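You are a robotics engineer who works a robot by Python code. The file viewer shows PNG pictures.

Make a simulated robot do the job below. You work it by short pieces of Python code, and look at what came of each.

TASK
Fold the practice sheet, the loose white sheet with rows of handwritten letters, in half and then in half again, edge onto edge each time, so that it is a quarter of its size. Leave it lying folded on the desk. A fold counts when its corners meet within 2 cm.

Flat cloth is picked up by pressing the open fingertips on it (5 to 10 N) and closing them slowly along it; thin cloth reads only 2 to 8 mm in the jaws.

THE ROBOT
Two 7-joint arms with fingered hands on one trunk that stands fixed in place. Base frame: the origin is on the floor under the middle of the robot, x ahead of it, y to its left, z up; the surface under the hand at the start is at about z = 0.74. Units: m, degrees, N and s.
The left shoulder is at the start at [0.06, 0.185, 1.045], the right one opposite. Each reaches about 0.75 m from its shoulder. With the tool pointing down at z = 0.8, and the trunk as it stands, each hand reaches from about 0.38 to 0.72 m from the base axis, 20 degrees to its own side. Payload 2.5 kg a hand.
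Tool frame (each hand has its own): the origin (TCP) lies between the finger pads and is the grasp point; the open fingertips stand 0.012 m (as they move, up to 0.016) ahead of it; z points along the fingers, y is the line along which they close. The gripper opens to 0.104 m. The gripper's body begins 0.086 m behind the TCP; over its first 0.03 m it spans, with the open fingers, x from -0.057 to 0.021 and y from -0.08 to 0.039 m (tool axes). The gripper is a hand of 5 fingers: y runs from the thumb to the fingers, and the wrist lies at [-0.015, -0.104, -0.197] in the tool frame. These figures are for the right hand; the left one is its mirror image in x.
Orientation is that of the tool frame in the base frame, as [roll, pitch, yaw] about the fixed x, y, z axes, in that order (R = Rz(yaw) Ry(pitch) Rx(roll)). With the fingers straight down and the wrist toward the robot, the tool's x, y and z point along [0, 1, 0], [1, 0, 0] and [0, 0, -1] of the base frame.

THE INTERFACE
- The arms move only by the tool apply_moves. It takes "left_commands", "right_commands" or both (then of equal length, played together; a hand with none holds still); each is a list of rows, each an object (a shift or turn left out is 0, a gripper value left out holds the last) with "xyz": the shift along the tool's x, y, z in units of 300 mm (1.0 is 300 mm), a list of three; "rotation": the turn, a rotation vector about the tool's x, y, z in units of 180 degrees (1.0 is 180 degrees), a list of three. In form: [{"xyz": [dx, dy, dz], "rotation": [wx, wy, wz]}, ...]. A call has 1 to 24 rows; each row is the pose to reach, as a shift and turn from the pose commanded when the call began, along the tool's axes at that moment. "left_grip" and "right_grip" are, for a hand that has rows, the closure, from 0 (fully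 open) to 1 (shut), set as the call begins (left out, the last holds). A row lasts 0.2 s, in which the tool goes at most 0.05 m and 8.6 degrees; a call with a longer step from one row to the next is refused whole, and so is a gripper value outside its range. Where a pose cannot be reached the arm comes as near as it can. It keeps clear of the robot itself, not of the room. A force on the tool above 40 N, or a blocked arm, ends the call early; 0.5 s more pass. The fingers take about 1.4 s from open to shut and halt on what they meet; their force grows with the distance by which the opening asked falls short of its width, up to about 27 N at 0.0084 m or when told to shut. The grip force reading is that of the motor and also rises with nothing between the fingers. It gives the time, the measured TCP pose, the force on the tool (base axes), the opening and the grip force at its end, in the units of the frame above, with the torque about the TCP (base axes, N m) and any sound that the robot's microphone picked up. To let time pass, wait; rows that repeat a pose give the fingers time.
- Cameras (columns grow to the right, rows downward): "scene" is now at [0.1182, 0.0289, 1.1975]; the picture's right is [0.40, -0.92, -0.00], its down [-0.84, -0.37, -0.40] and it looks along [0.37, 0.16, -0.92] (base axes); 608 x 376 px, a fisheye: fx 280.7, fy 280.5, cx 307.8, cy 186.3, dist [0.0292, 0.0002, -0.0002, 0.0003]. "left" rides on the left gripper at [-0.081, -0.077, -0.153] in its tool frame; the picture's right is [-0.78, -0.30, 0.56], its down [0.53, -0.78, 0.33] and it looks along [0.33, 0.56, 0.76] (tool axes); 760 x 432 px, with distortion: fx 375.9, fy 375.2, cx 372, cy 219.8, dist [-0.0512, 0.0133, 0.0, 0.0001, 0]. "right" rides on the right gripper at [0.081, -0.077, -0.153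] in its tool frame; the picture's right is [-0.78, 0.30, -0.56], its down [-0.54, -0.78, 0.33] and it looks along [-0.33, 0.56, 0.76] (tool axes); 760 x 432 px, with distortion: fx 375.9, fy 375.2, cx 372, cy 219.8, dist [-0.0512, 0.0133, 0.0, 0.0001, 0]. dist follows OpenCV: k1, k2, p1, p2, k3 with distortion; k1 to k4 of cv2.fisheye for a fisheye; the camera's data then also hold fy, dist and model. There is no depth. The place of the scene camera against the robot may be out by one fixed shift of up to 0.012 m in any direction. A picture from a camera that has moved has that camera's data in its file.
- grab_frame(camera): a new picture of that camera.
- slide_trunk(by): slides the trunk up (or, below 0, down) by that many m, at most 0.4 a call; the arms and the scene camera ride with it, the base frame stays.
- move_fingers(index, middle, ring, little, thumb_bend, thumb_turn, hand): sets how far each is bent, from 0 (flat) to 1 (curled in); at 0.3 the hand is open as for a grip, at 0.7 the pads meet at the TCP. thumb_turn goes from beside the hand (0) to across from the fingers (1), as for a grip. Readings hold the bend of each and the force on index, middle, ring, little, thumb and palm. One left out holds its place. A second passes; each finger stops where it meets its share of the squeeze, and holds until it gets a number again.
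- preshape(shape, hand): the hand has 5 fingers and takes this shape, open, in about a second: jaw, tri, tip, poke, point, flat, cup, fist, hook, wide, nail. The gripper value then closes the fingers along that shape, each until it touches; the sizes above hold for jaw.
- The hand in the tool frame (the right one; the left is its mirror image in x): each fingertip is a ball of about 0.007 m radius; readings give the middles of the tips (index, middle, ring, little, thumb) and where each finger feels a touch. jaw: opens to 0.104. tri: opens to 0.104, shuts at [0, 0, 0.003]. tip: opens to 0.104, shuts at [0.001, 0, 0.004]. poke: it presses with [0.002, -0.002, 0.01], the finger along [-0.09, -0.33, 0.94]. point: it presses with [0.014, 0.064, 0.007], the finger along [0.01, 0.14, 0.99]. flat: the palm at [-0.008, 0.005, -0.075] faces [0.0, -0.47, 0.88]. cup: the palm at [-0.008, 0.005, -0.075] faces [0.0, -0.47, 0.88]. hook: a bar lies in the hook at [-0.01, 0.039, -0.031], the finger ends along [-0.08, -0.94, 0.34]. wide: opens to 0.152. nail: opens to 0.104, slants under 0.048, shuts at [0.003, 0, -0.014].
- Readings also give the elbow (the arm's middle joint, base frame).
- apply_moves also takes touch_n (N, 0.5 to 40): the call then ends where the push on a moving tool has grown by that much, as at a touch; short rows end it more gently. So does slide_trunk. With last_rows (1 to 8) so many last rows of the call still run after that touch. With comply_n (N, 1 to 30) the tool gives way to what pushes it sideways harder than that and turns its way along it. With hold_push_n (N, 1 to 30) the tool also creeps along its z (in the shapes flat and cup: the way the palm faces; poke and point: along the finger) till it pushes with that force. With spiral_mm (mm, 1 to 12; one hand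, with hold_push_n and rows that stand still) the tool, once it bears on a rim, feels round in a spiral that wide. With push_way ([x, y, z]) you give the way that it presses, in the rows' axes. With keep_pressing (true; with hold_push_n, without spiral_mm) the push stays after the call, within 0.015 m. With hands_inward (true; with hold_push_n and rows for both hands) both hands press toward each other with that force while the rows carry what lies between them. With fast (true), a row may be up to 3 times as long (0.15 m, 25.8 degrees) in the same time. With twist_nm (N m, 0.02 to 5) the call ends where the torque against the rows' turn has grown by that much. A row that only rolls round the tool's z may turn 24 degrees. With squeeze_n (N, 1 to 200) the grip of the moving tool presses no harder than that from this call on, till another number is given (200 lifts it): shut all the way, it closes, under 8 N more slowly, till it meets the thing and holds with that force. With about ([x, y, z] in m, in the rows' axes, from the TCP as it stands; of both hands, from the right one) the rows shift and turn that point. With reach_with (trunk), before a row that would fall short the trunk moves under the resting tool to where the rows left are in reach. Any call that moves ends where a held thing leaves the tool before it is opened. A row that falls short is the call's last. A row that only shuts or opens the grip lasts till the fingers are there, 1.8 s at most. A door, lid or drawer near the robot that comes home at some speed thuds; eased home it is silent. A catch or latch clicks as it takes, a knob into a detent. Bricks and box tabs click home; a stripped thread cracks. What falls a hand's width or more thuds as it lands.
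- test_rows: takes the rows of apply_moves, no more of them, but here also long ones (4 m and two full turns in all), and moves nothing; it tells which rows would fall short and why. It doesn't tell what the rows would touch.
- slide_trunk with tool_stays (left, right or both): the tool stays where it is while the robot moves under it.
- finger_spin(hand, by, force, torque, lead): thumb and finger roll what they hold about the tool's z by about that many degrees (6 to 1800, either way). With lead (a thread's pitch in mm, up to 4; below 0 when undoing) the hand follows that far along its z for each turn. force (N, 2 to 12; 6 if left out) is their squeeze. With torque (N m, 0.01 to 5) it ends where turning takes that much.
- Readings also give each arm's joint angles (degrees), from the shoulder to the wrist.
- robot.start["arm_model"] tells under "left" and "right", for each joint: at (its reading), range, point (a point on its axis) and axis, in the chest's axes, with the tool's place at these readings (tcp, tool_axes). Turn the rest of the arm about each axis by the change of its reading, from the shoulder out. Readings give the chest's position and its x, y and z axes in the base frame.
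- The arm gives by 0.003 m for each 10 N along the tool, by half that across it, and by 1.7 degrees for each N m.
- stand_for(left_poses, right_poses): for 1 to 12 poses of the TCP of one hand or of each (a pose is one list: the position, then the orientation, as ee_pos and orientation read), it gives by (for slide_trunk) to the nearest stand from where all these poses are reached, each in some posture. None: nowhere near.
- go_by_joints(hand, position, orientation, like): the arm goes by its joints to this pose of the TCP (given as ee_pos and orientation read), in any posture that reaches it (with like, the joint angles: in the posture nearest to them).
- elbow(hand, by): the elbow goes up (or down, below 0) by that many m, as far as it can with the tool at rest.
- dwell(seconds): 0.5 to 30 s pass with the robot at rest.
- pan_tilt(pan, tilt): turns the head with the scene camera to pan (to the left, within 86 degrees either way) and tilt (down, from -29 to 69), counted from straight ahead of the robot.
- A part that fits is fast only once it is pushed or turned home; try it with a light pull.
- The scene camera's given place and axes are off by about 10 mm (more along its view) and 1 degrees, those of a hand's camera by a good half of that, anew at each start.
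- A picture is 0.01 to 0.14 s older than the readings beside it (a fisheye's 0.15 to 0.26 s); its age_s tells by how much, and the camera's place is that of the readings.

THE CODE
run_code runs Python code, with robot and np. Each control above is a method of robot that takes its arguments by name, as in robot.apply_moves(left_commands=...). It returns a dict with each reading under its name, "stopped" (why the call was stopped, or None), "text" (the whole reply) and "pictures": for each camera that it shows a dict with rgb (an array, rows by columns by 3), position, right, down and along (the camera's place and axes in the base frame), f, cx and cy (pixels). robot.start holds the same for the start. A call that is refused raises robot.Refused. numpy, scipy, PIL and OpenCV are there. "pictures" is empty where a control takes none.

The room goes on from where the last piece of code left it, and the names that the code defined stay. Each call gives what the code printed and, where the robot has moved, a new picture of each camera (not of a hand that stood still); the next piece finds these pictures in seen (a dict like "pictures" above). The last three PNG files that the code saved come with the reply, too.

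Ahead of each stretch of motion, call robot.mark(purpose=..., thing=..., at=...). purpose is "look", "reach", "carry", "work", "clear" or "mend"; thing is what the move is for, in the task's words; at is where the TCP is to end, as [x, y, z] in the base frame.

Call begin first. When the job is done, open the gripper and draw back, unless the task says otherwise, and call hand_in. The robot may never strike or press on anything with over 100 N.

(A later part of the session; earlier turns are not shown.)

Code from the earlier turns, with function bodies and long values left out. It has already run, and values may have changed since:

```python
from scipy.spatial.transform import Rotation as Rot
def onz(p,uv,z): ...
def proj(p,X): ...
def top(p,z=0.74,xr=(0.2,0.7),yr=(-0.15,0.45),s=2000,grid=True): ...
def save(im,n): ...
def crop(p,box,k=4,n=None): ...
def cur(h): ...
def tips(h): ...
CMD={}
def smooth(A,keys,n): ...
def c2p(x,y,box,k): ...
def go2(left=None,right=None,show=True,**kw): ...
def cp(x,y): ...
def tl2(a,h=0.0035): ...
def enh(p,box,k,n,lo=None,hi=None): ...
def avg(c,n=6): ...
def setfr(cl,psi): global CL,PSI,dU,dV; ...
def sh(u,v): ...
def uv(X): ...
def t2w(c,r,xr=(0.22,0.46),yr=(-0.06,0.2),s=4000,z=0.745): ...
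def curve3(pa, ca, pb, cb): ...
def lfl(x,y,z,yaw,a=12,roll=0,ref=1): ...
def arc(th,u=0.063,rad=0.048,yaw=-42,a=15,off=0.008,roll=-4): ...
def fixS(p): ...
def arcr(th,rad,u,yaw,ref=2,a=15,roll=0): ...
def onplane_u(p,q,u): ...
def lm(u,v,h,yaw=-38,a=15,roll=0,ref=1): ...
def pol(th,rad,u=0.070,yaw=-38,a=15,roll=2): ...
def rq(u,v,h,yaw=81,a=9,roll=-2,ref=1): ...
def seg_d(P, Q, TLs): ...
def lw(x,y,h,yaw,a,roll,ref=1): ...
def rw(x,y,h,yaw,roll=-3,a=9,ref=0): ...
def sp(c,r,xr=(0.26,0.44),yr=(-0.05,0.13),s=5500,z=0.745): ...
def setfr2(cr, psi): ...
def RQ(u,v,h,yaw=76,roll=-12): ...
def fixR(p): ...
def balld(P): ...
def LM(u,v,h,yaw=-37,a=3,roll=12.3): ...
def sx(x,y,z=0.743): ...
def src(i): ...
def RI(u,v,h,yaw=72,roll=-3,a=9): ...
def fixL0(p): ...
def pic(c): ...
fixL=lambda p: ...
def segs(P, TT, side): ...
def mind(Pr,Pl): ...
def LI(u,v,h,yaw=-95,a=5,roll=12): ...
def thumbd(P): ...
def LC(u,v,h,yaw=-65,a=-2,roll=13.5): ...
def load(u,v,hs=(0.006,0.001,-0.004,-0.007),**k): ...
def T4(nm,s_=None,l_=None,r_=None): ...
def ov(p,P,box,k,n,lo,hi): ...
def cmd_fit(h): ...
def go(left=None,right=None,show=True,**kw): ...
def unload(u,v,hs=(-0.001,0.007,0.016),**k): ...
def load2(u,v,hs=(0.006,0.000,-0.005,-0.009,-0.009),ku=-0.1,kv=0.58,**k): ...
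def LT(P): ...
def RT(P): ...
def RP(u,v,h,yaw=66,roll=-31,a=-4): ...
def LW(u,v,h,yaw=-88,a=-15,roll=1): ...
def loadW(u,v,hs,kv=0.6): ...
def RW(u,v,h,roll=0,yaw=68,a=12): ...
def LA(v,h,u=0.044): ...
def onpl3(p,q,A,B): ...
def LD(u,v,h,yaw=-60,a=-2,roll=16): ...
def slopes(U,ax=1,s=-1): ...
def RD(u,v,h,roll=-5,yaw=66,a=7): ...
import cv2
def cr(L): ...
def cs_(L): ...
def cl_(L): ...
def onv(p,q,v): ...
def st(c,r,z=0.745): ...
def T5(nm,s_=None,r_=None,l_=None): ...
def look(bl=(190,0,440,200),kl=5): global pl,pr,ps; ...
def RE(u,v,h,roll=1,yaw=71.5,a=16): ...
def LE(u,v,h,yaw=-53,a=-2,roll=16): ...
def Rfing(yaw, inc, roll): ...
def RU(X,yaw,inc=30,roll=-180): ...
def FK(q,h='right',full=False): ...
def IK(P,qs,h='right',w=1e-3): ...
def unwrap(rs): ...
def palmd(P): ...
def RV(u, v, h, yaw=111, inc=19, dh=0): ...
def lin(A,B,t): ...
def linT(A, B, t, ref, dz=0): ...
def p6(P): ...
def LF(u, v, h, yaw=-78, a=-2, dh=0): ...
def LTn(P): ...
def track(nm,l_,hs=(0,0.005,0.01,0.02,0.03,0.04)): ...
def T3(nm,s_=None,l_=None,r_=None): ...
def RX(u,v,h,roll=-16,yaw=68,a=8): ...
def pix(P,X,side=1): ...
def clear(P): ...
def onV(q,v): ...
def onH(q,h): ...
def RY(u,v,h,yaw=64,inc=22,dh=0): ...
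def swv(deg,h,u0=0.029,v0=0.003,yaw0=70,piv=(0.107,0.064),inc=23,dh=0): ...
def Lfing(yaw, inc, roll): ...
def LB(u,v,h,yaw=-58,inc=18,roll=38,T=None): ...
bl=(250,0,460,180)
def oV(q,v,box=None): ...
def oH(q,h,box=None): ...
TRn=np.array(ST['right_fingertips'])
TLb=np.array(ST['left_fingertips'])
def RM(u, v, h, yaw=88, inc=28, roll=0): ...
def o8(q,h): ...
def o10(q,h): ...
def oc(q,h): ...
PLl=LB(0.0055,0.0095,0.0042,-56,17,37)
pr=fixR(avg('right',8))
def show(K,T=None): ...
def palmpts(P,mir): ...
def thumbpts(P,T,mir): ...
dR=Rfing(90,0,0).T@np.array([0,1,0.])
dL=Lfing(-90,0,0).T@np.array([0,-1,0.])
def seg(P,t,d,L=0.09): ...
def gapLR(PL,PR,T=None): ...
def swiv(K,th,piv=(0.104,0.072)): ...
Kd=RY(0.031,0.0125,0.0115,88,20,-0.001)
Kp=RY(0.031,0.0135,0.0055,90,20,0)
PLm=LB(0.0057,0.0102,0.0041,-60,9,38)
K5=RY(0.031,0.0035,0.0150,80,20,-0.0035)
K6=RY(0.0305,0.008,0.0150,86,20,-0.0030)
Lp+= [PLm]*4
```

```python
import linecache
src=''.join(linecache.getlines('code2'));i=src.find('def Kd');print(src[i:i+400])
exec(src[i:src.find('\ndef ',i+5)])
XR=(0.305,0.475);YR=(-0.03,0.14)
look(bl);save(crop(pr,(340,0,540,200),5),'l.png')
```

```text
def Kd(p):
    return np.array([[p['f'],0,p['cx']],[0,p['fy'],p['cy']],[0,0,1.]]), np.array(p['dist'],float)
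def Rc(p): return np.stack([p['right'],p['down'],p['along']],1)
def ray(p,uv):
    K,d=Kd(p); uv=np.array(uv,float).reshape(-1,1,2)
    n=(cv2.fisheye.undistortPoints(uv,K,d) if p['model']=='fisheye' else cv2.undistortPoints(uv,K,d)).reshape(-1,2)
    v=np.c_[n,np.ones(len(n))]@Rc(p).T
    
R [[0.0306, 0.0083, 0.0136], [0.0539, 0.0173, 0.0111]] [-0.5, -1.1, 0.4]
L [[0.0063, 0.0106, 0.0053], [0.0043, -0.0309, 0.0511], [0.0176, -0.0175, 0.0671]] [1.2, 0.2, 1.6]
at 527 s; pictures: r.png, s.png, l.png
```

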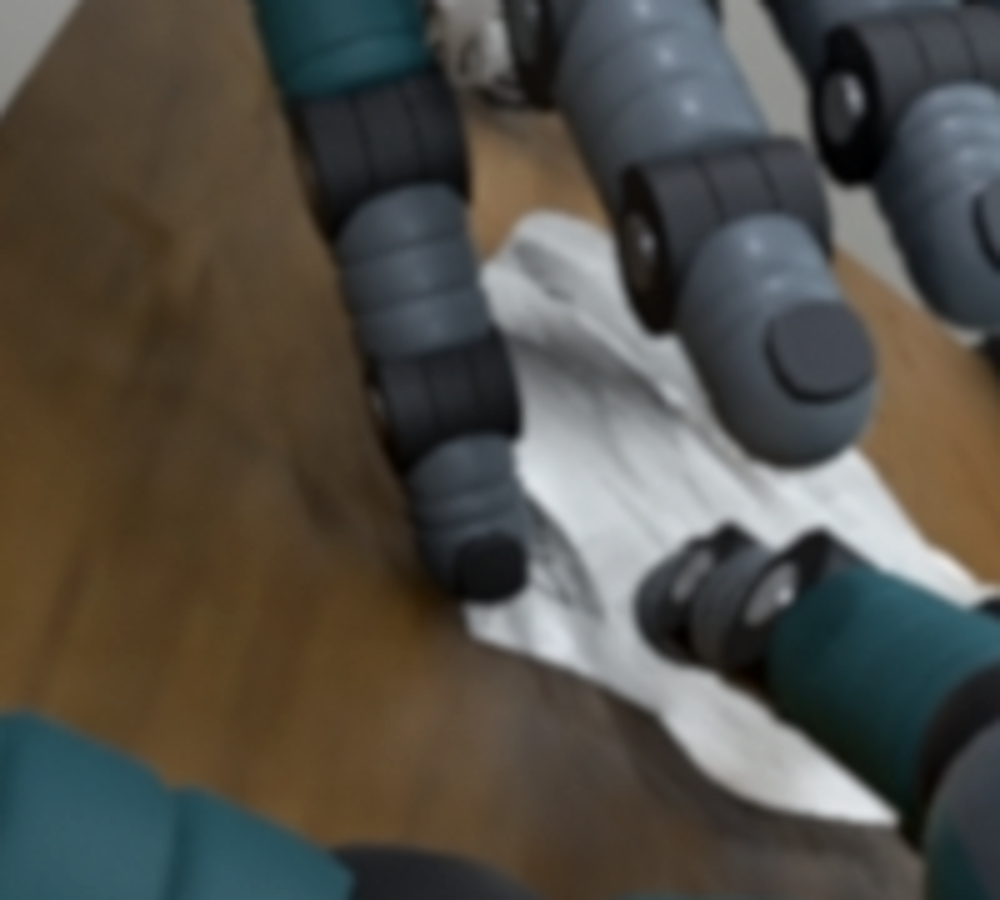

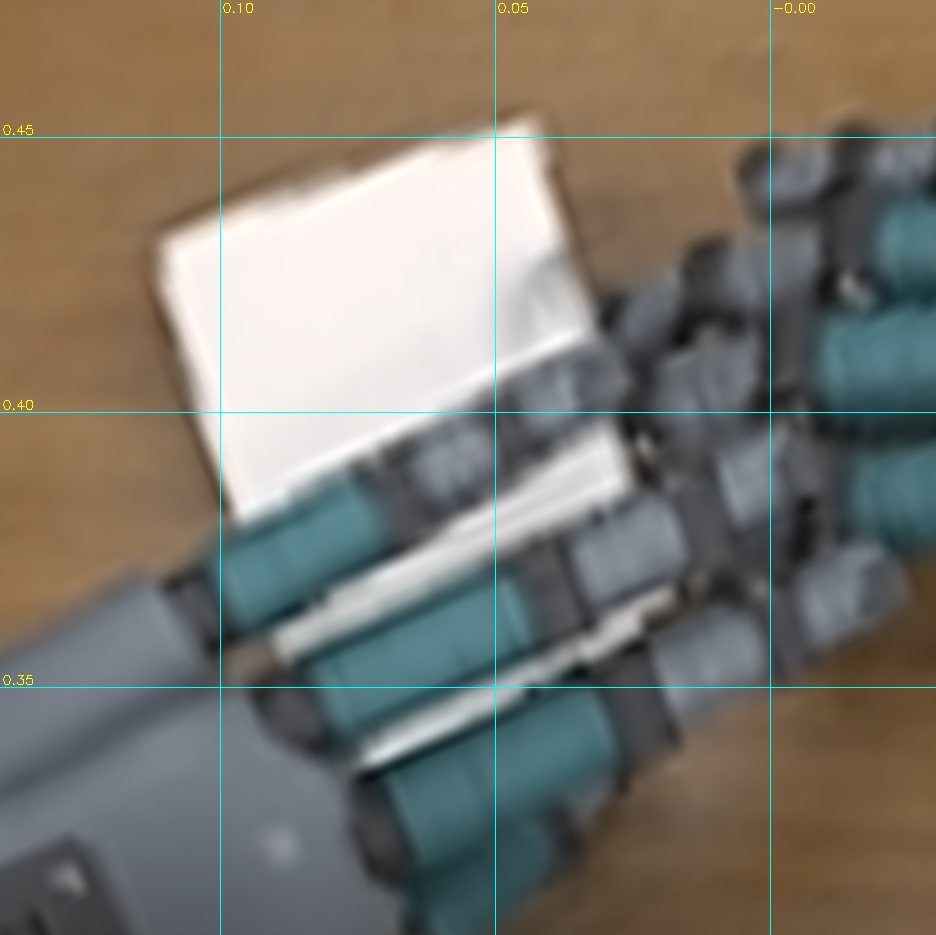

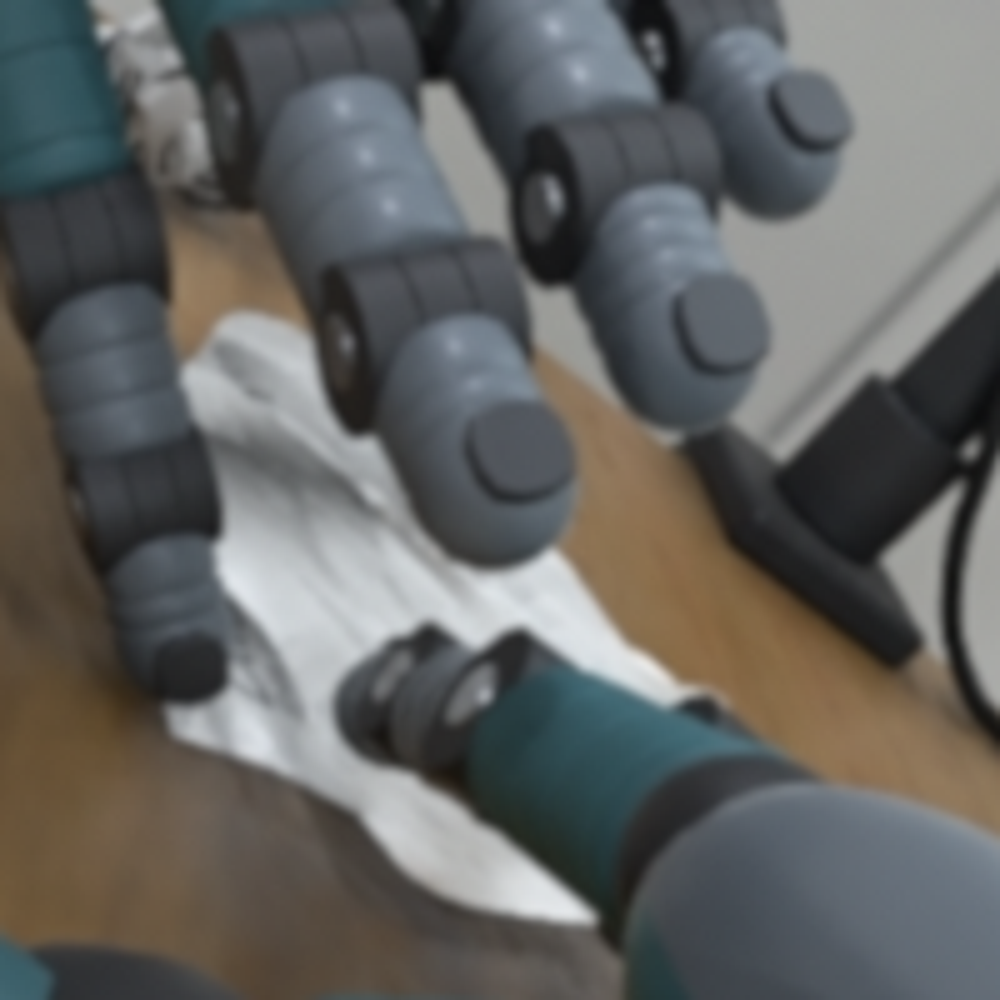

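```python
pr=fixR(avg('right',12));bx=(355,90,475,200);K10=8
im=crop(pr,bx,K10).astype(float);im=np.clip((im-20)/235*255,0,255).astype(np.uint8).copy()
def px(X): return (np.ravel(proj(pr,X))-bx[:2])*K10
TL=CMD['left'][0]+CMD['left'][1]@TLb[0];TL[2]=0.7462;TR=[CMD['right'][0]+CMD['right'][1]@t for t in TRn[:3]]
for X in [TL]+TR:
    a=px(X);G=X.copy();G[2]=0.742;g=px(G);print(np.round(uv(X),4),a.round(),g.round())
    cv2.circle(im,tuple(int(q) for q in a),5,(255,0,0),-1);cv2.circle(im,tuple(int(q) for q in g),5,(0,200,0),-1)
save(im,'r.png')
```

```text
[[0.0057 0.0102 0.0062]] [144. 329.] [111. 372.]
[[0.0305 0.008  0.015 ]] [489. 424.] [380. 548.]
[[0.0546 0.0166 0.012 ]] [687. 543.] [604. 629.]
[[0.0738 0.0041 0.0122]] [895. 745.] [805. 829.]
at 527 s; pictures: r.png
```

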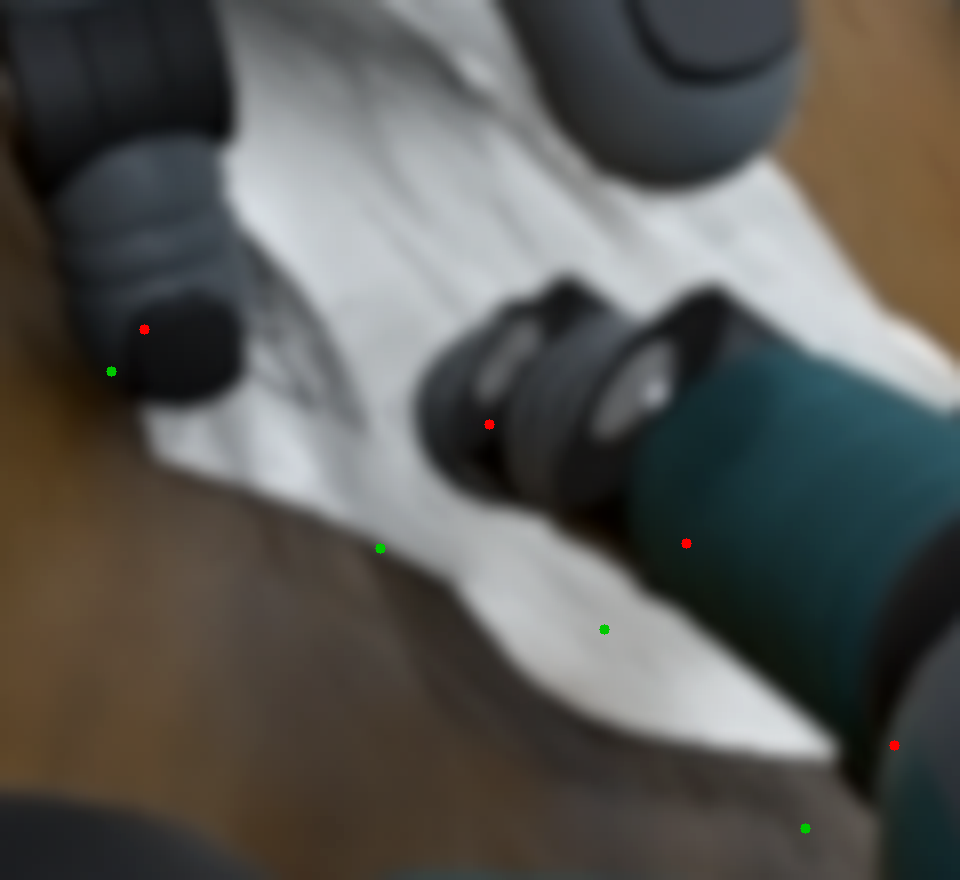

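```python
PIV=np.array([0.427,0.109,0.74])
def swiv(K,th):
    R=Rot.from_euler('z',th,degrees=True).as_matrix();return (PIV+R@(K[0]-PIV),R@K[1])
PRg=RY(0.032,0.0085,0.0050,86,20,0.0)
PLn=LB(0.0057,0.0102,0.0033,-60,9,38)
show(PRg);show(swiv(PRg,-4));show(swiv(PRg,-9));print(gapLR(PLn,swiv(PRg,-9)))
robot.mark(purpose='work',thing='practice sheet: slide the inner corner onto the outer one',at=swiv(PRg,-4)[0].tolist())
Rp=smooth(CMD['right'],[PRg],4)+[PRg]
r=go2(left=[PLn]*len(Rp),right=Rp)
pr=fixR(avg('right',6));enh(pr,bx,8,'a.png',20,255);pr0=pr
Rp=[swiv(PRg,-t) for t in (1.3,2.7,4,4)]
r=go2(left=[PLn]*len(Rp),right=Rp)
pr=fixR(avg('right',6));enh(pr,bx,8,'r.png',20,255);ps=fixS(avg('scene',12));save(top(ps,0.745,XR,YR,5500),'s.png')
print(np.round(uv(tips('right'))[:2],4).tolist(),np.round(uv(tips('left'))[:1],4).tolist())
```

```text
[[0.032, 0.0085, 0.005], [0.0558, 0.0182, 0.005], [0.0754, 0.0067, 0.0079], [0.0937, -0.0173, 0.019], [-0.0784, -0.1313, 0.0222]]
[[0.0266, 0.0127, 0.005], [0.0511, 0.0208, 0.005], [0.0698, 0.0079, 0.0079], [0.0863, -0.0173, 0.019], [-0.0932, -0.119, 0.0222]]
[[0.0203, 0.0185, 0.005], [0.0454, 0.0244, 0.005], [0.0629, 0.01, 0.0079], [0.0772, -0.0166, 0.019], [-0.1106, -0.1022, 0.0222]]
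[0.0242 0.043 ]
stopped: stopped in row 3 (left hand): the held thing left the tool; the commanded pose is now the measured one t 527.8 chest [0.0032, 0.0006, 1.0893]
left [0.3434, 0.0764, 0.7314] [152.2, -37.1, 23.0] F [0.2, -0.6, 2.4] w 0.1538 g 0.9 ff [1.5, 0.0, 0.1, 0.0, 0.0, 0.1] q [-5.3, 58.0, -45.9, 121.2, -7.0, -3.2, 0.8]
right [0.371, -0.0536, 0.7054] [161.0, -3.1, 175.4] F [0.2, -0.8, -0.4] w 0.1651 g 0.0 ff [0.0, 0.0, 0.0, 0.0, 0.0, 0.0] q [19.8, 35.1, -35.8, 90.7, -88.0, 63.1, 111.0]
stopped: stopped in row 2 (left hand): the held thing left the tool; the commanded pose is now the measured one t 528.7 chest [0.0031, 0.0004, 1.0893]
left [0.343, 0.0765, 0.733] [152.1, -37.1, 23.1] F [0.2, -1.3, 2.3] w 0.1517 g 1.3 ff [2.0, 0.0, 0.0, 0.0, 0.1, 0.0] q [-5.3, 58.0, -45.8, 121.3, -6.9, -3.2, 0.9]
right [0.374, -0.0526, 0.705] [161.4, -2.6, 175.3] F [0.7, 0.3, 0.9] w 0.1651 g 0.1 ff [0.1, 0.1, 0.0, 0.0, 0.0, 0.0] q [19.9, 35.2, -36.1, 91.2, -88.7, 62.7, 111.3]
stopped: None t 529.8 chest [0.0029, 0.0006, 1.0893]
left [0.3447, 0.0783, 0.7337] [153.0, -38.2, 23.4] F [1.2, 0.6, 2.5] w 0.1514 g 1.4 ff [2.3, 0.1, 0.0, 0.1, 0.0, 0.0] q [-6.8, 57.3, -44.4, 122.2, -8.1, -5.0, 0.2]
right [0.3833, -0.0541, 0.6975] [161.0, 3.5, 177.8] F [0.7, -0.1, 3.1] w 0.165 g 0.1 ff [0.1, 0.0, 0.0, 0.1, 0.1, 0.1] q [19.5, 34.4, -35.8, 89.7, -88.8, 61.2, 103.6]
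stopped: None t 531.1 chest [0.003, 0.0006, 1.0893]
left [0.3444, 0.0783, 0.7333] [153.1, -38.2, 23.2] F [-0.6, -1.4, 1.8] w 0.1517 g 0.8 ff [1.9, 0.1, 0.0, 0.1, 0.0, 0.0] q [-6.8, 57.3, -44.5, 122.2, -8.1, -5.0, 0.2]
right [0.3715, -0.0503, 0.7001] [161.1, 3.1, 173.7] F [0.7, -0.4, 1.7] w 0.1654 g 0.1 ff [0.0, 0.0, 0.0, 0.1, 0.1, 0.0] q [15.6, 36.2, -35.6, 95.8, -92.3, 56.4, 109.7]
[[0.0276, 0.013, 0.0085], [0.0501, 0.0201, 0.0076]] [[0.0042, 0.0052, 0.0057]]
at 531 s; pictures: scene, right, a.png, r.png, s.png
```

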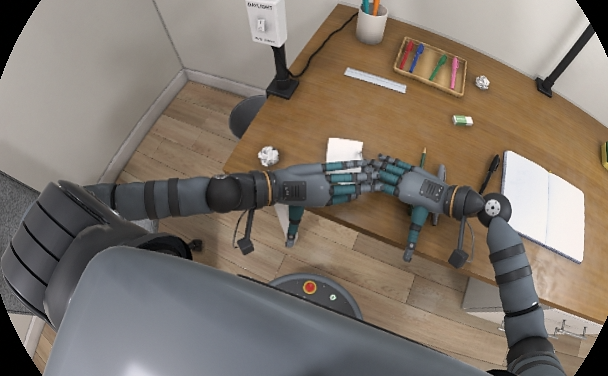

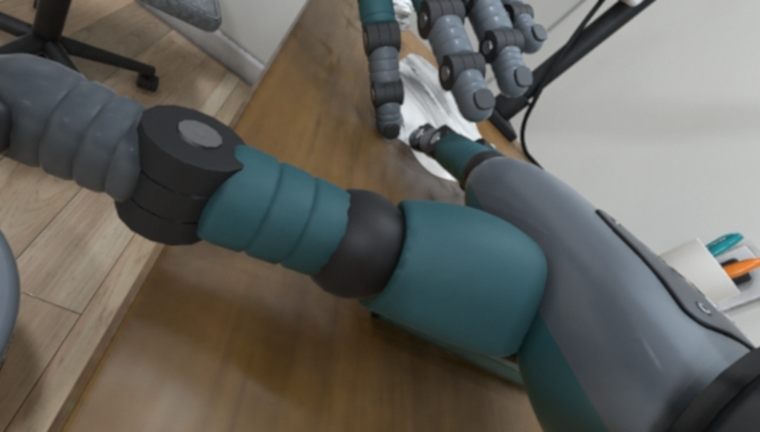

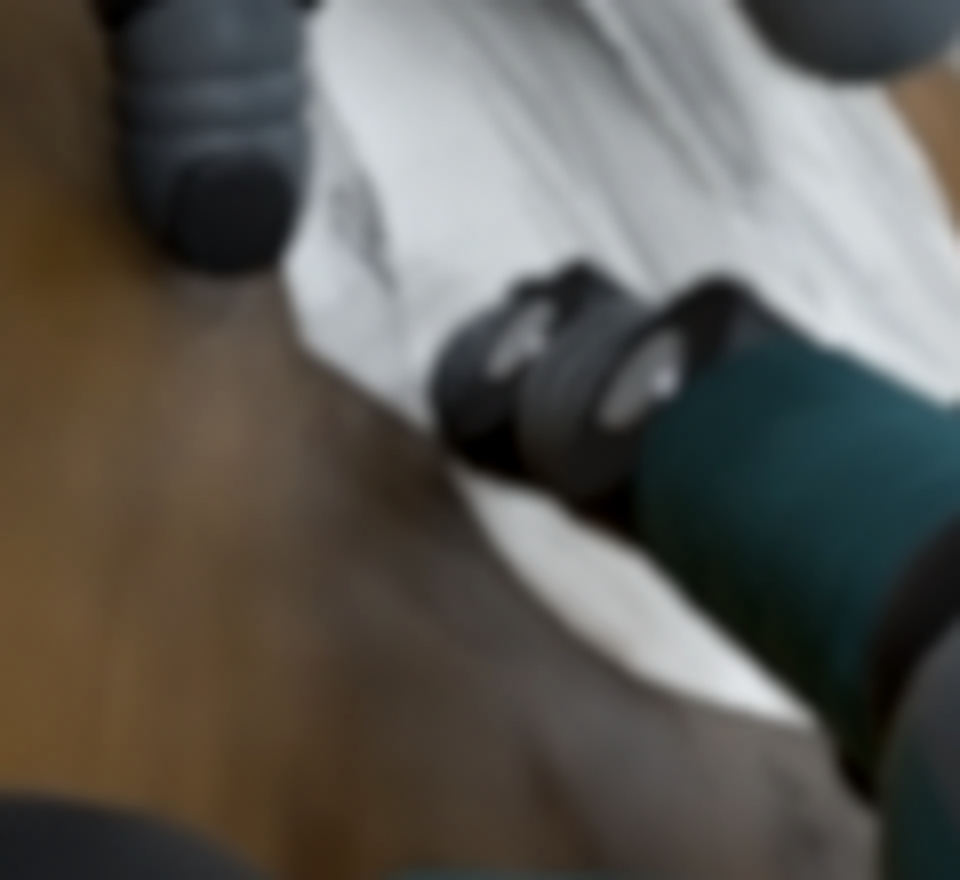

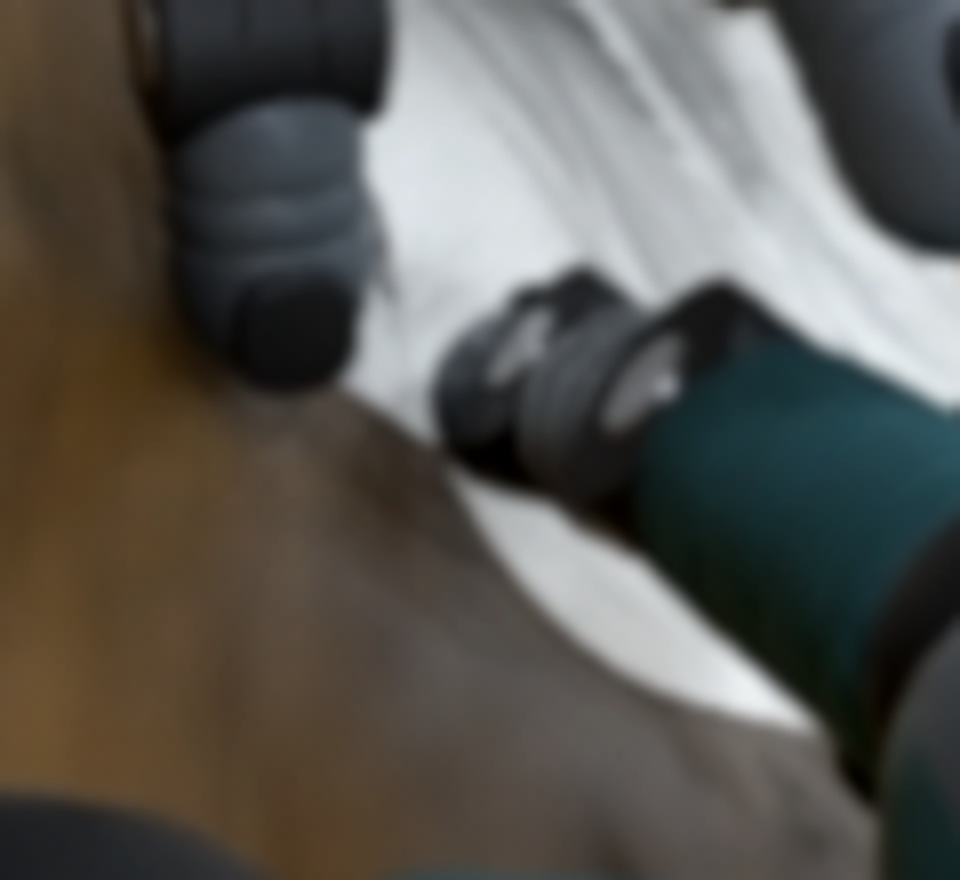

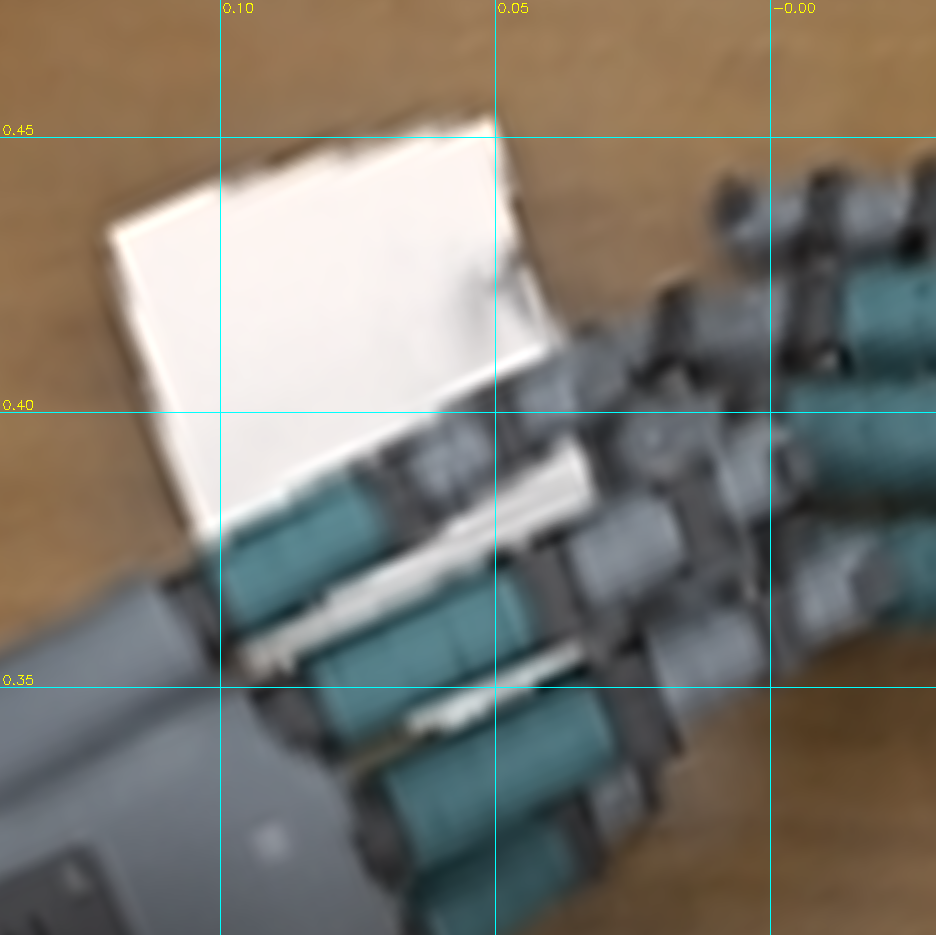

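```python
def oq(p,q,h,off=(15,-16)): return np.round(uv(np.ravel(onz(p,c2p(q[0]-off[0],q[1]-off[1],bx,8),0.74+h)))[0],4).tolist()
print('Rball',oq(pr0,(515,385),0.0075),'Lball',oq(pr0,(212,175),0.0057))
for n,q,hs in [('LL',(305,345),(0.001,0.003,0.005)),('LLnear',(285,270),(0.001,0.003)),('LLedge',(430,435),(0.001,0.003)),('ULnear',(385,230),(0.004,0.007)),('ULnear2',(405,340),(0.003,0.006)),('UL',(448,465),(0.002,0.005,0.008)),('ULa',(520,575),(0.002,0.005)),('ULb',(640,680),(0.002,0.004)),('ULc',(810,725),(0.002,0.004))]:
    print(n,[oq(pr0,q,h) for h in hs])
enh(pr0,(375,95,455,175),12,'a.png',60,255)
```

```text
Rball [0.0303, 0.0068, 0.0075] Lball [0.0019, 0.0028, 0.0057]
LL [[0.0153, 0.0025, 0.001], [0.0132, -0.0028, 0.003], [0.0111, -0.0082, 0.005]]
LLnear [[0.0135, 0.0113, 0.001], [0.0115, 0.0058, 0.003]]
LLedge [[0.0281, 0.0053, 0.001], [0.0257, -0.0001, 0.003]]
ULnear [[0.0214, 0.0241, 0.004], [0.0178, 0.0148, 0.007]]
ULnear2 [[0.0238, 0.0114, 0.003], [0.0202, 0.0027, 0.006]]
UL [[0.0286, 0.0004, 0.002], [0.0248, -0.0076, 0.005], [0.0211, -0.0157, 0.008]]
ULa [[0.0354, -0.0067, 0.002], [0.0314, -0.0144, 0.005]]
ULb [[0.0481, -0.007, 0.002], [0.045, -0.0121, 0.004]]
ULc [[0.071, 0.0097, 0.002], [0.0673, 0.004, 0.004]]
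at 531 s; pictures: a.png
```

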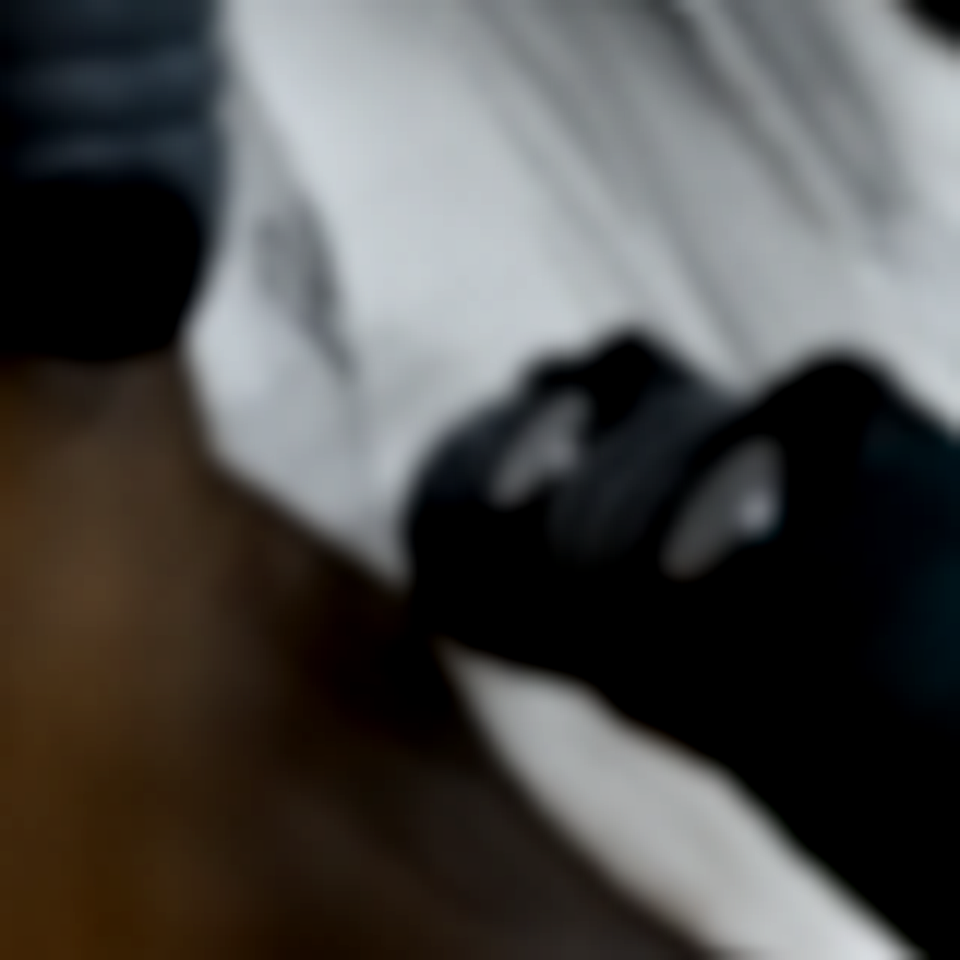

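```python
PRh=swiv(PRg,-4)
A=LB(0.0045,0.0095,0.0115,-60,9,38);B=LB(0.009,0.011,0.0135,-60,9,38);PLo=LB(0.0103,0.0125,0.0045,-60,9,38)
print(gapLR(PLo,PRh))
robot.mark(purpose='mend',thing='practice sheet: hold the outer bottom corner',at=PLo[0].tolist())
Lp=[A,B,LB(0.0103,0.0125,0.009,-60,9,38),PLo,PLo]
r=go2(left=Lp,right=[PRh]*len(Lp))
def peek():
    global pr,ps
    pr=fixR(avg('right',8));enh(pr,bx,8,'r.png',20,255);ps=fixS(avg('scene',12));save(top(ps,0.745,XR,YR,5500),'s.png')
    print(np.round(uv(tips('right'))[:3],4).tolist(),np.round(uv(tips('left'))[:1],4).tolist())
peek()
```

```text
[0.0289 0.0484]
stopped: None t 532.3 chest [0.003, 0.0006, 1.0893]
left [0.349, 0.0801, 0.7343] [153.1, -38.3, 23.1] F [-0.1, 0.5, 0.8] w 0.1517 g 0.0 ff [0.3, 0.0, 0.0, 0.0, 0.1, 0.1] q [-5.4, 58.0, -45.1, 121.8, -7.3, -4.7, 0.4]
right [0.3716, -0.0502, 0.7003] [161.2, 3.3, 173.8] F [0.7, 0.6, 1.2] w 0.1654 g 0.1 ff [0.0, 0.0, 0.0, 0.0, 0.0, 0.0] q [15.7, 36.2, -35.6, 95.8, -92.3, 56.4, 109.7]
[[0.0277, 0.0126, 0.0066], [0.0499, 0.0203, 0.0077], [0.069, 0.0077, 0.0094]] [[0.0123, 0.0123, 0.006]]
at 532 s; pictures: scene, left, r.png, s.png
```

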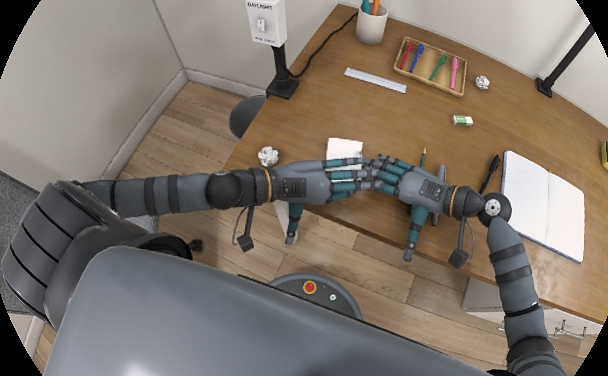

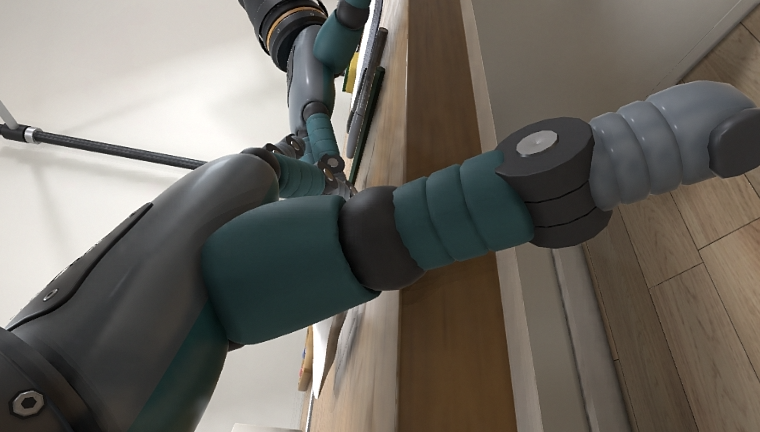

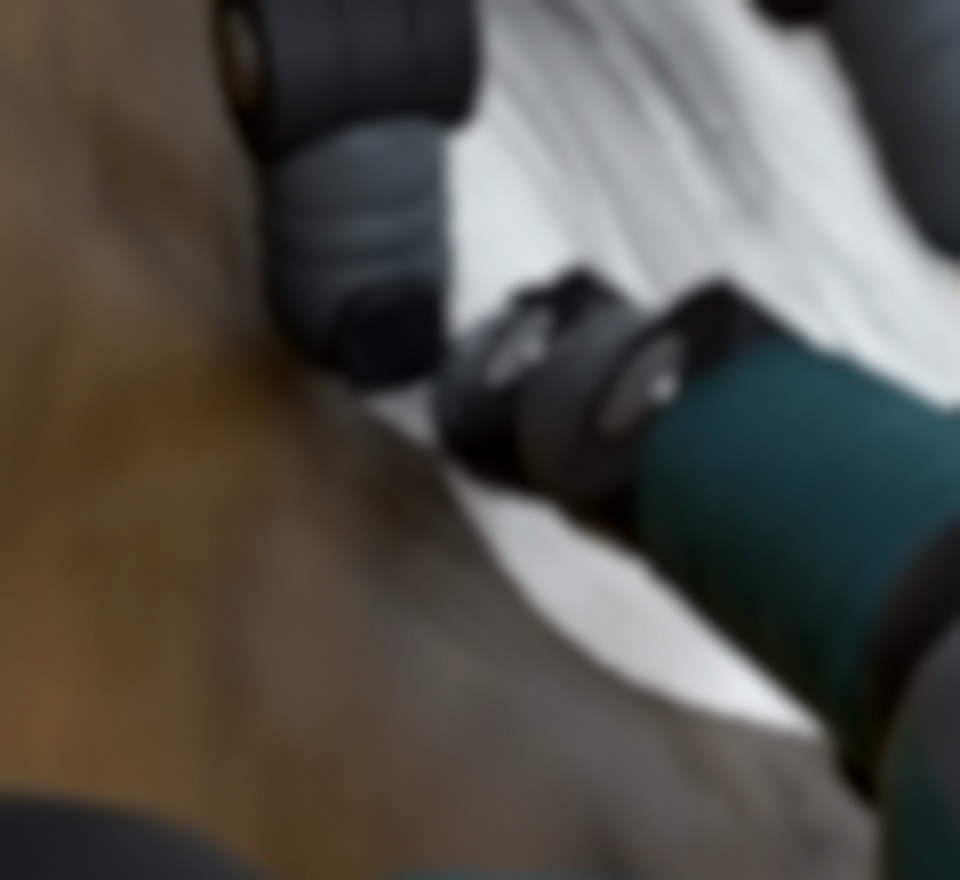

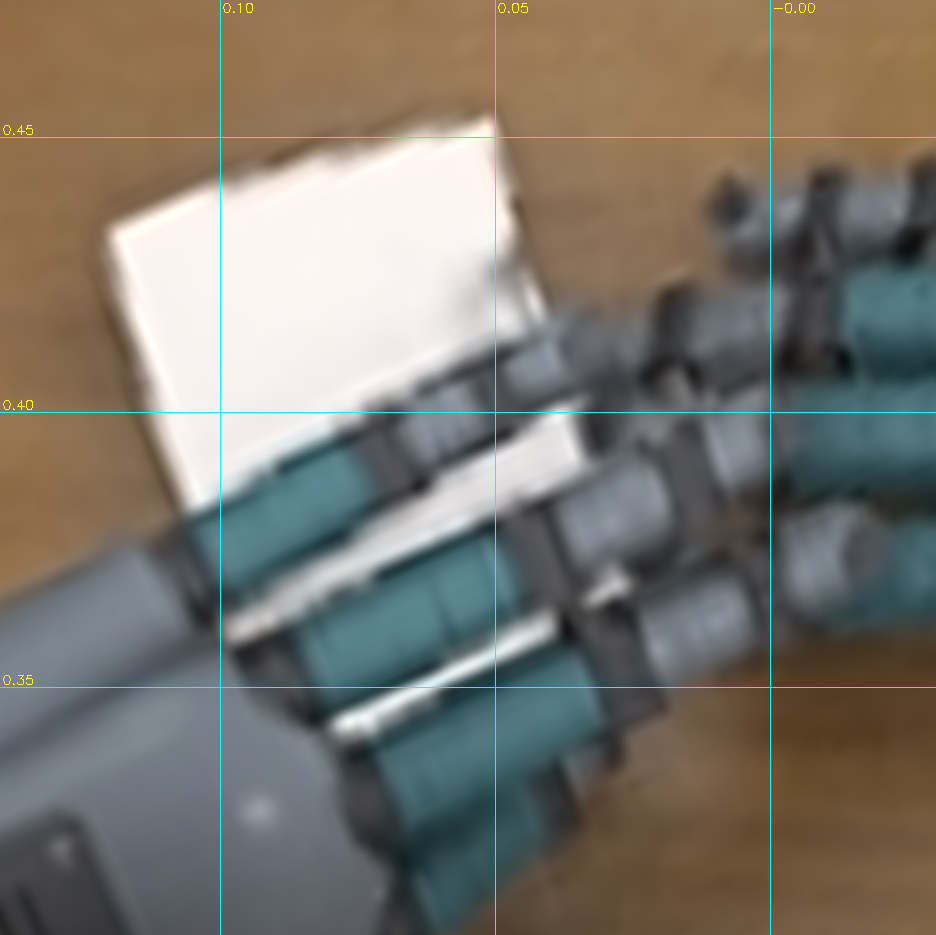

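```python
O=sh(0.0095,0.0075);print(O);setfr2(list(O),15.5)
print(np.round(uv(tips('right'))[:3],4).tolist(),np.round(uv(tips('left'))[:1],4).tolist());show(PRh);show(PLo,TLb);print(uv(np.r_[0.428,0.118,0.75]))
K1=RY(0.020,0.0015,0.0105,83,20,-0.001);K2=RY(0.031,0.0035,0.0105,86,20,-0.001);PRi=RY(0.0315,0.004,0.0048,86.5,20,0)
for K in (K1,K2,PRi): show(K)
```

```text
[0.3502 0.0254]
[[0.0189, 0.0009, 0.0066], [0.0422, 0.0034, 0.0077], [0.058, -0.0132, 0.0094]] [[0.0039, 0.0041, 0.006]]
[[0.0179, 0.0012, 0.005], [0.0435, 0.0036, 0.005], [0.0589, -0.0132, 0.0079], [0.0693, -0.0414, 0.019], [-0.1286, -0.1001, 0.0222]]
[[0.0019, 0.0047, 0.0045], [-0.0057, -0.035, 0.0503], [0.0091, -0.0241, 0.0662], [0.0218, 0.0036, 0.0806], [-0.1156, 0.1178, -0.0281]]
[[0.0997 0.0684 0.01  ]]
[[0.02, 0.0015, 0.0105], [0.0456, 0.0039, 0.0095], [0.0611, -0.0129, 0.0115], [0.072, -0.0413, 0.0216], [-0.1255, -0.1004, 0.0319]]
[[0.031, 0.0035, 0.0105], [0.0564, 0.0072, 0.0095], [0.0728, -0.0087, 0.0115], [0.0852, -0.0365, 0.0216], [-0.109, -0.1059, 0.0319]]
[[0.0315, 0.004, 0.0048], [0.0569, 0.0084, 0.0048], [0.0735, -0.0071, 0.0077], [0.0861, -0.0345, 0.0188], [-0.1065, -0.1086, 0.022]]
at 532 s; pictures: none, as the robot has not moved
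```

```python
PLo2=(PLo[0]-[0,0,0.0004],PLo[1])
robot.mark(purpose='reach',thing='practice sheet: inner layer over the outer one',at=PRi[0].tolist())
Rp=smooth(CMD['right'],[K1,K2,PRi],9)+[PRi]
r=go2(left=[PLo2]*len(Rp),right=Rp);peek()
```

```text
stopped: None t 534.7 chest [0.003, 0.0007, 1.0893]
left [0.349, 0.0803, 0.734] [153.2, -38.2, 23.3] F [0.4, 0.3, 1.3] w 0.1524 g 0.4 ff [0.3, 0.0, 0.0, 0.1, 0.1, 0.1] q [-5.4, 57.9, -45.1, 121.8, -7.3, -4.7, 0.5]
right [0.3926, -0.0437, 0.6993] [161.2, 3.6, 178.2] F [0.3, -1.5, 2.8] w 0.1654 g 0.1 ff [0.0, 0.1, 0.1, 0.0, 0.0, 0.1] q [21.9, 32.2, -37.2, 87.6, -89.8, 61.4, 104.1]
[[0.033, 0.0027, 0.0071], [0.0562, 0.0072, 0.0066], [0.0746, -0.0083, 0.0086]] [[0.0038, 0.0032, 0.0065]]
at 535 s; pictures: scene, right, r.png, s.png
```

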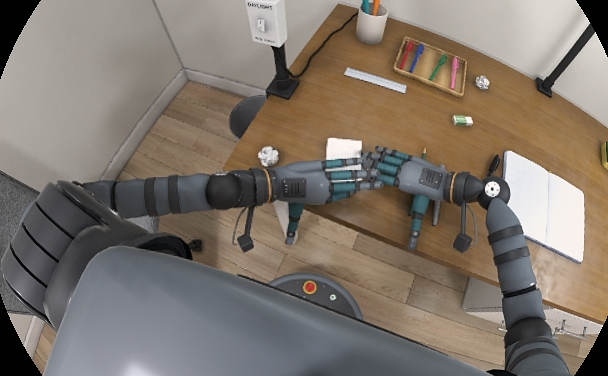

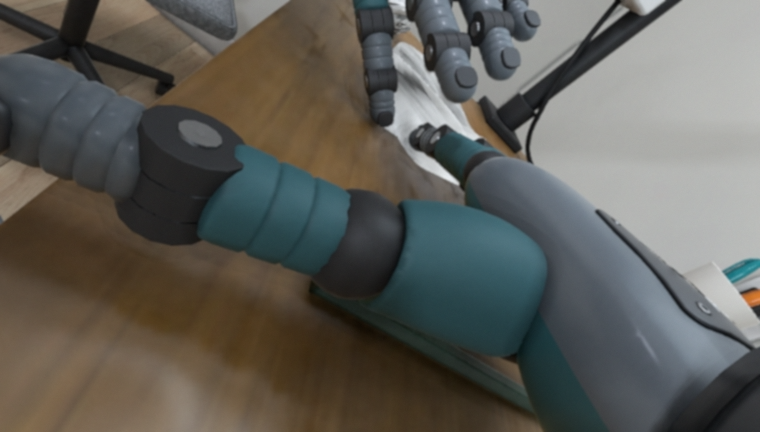

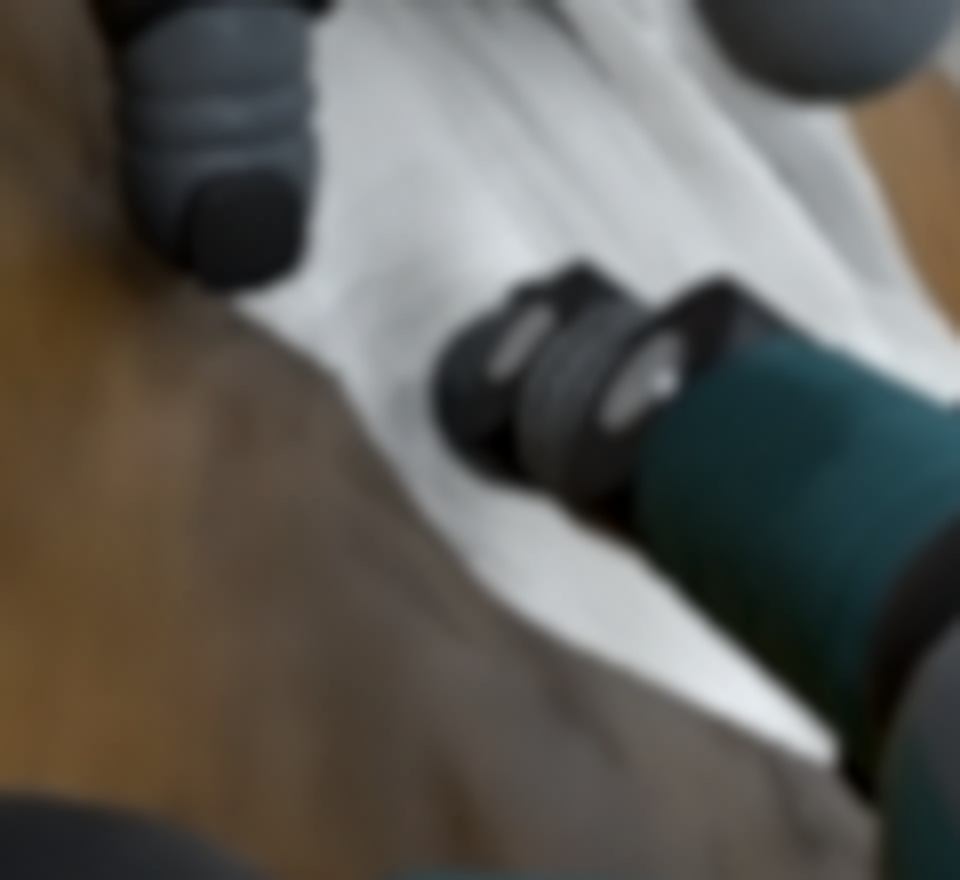

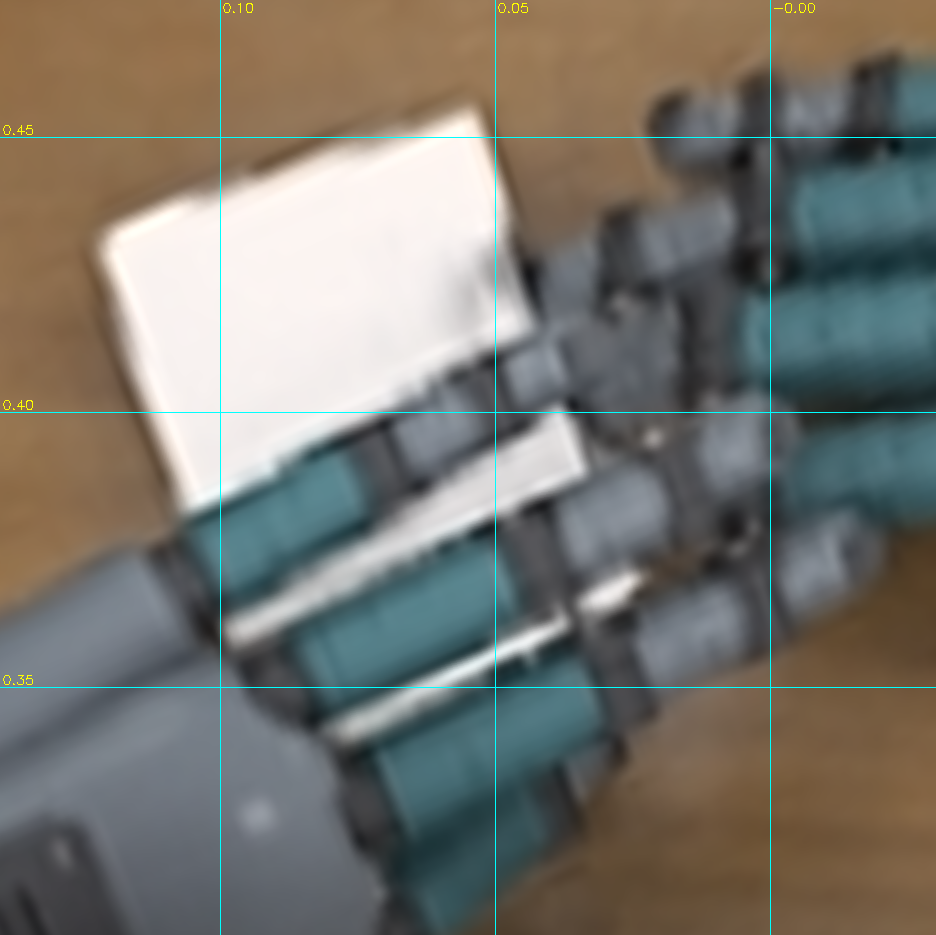

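```python
def grid(p,off,h=0.002,us=np.arange(-0.01,0.061,0.01),vs=np.arange(-0.03,0.021,0.01),name='r.png',lo=20,box=None,k=8):
    box=box or bx
    im=np.clip((crop(p,box,k).astype(float)-lo)/(255-lo)*255,0,255).astype(np.uint8).copy()
    f=lambda u,v,hh:tuple(int(q) for q in (np.ravel(proj(p,np.r_[sh(u,v),0.74+hh]))-box[:2])*k+off)
    for u in us:
        for v in vs:
            cv2.circle(im,f(u,v,h),3,(255,0,0),-1);cv2.line(im,f(u,v,h),f(u,v,h+0.005),(0,160,255),1)
            if abs(v-vs[0])<1e-6 or abs(u-us[0])<1e-6: cv2.putText(im,'%d,%d'%(round(u*1e3),round(v*1e3)),f(u,v,h),0,0.5,(255,255,0),1)
    save(im,name)
for X in [np.r_[sh(0.0025,0.0042),0.7462],np.r_[sh(0.032,0.0035),0.747]]: print(px(X))
grid(pr,np.array([15,-16]))
```

```text
[212.1428 197.3231]
[507.1472 409.3485]
at 535 s; pictures: r.png
```

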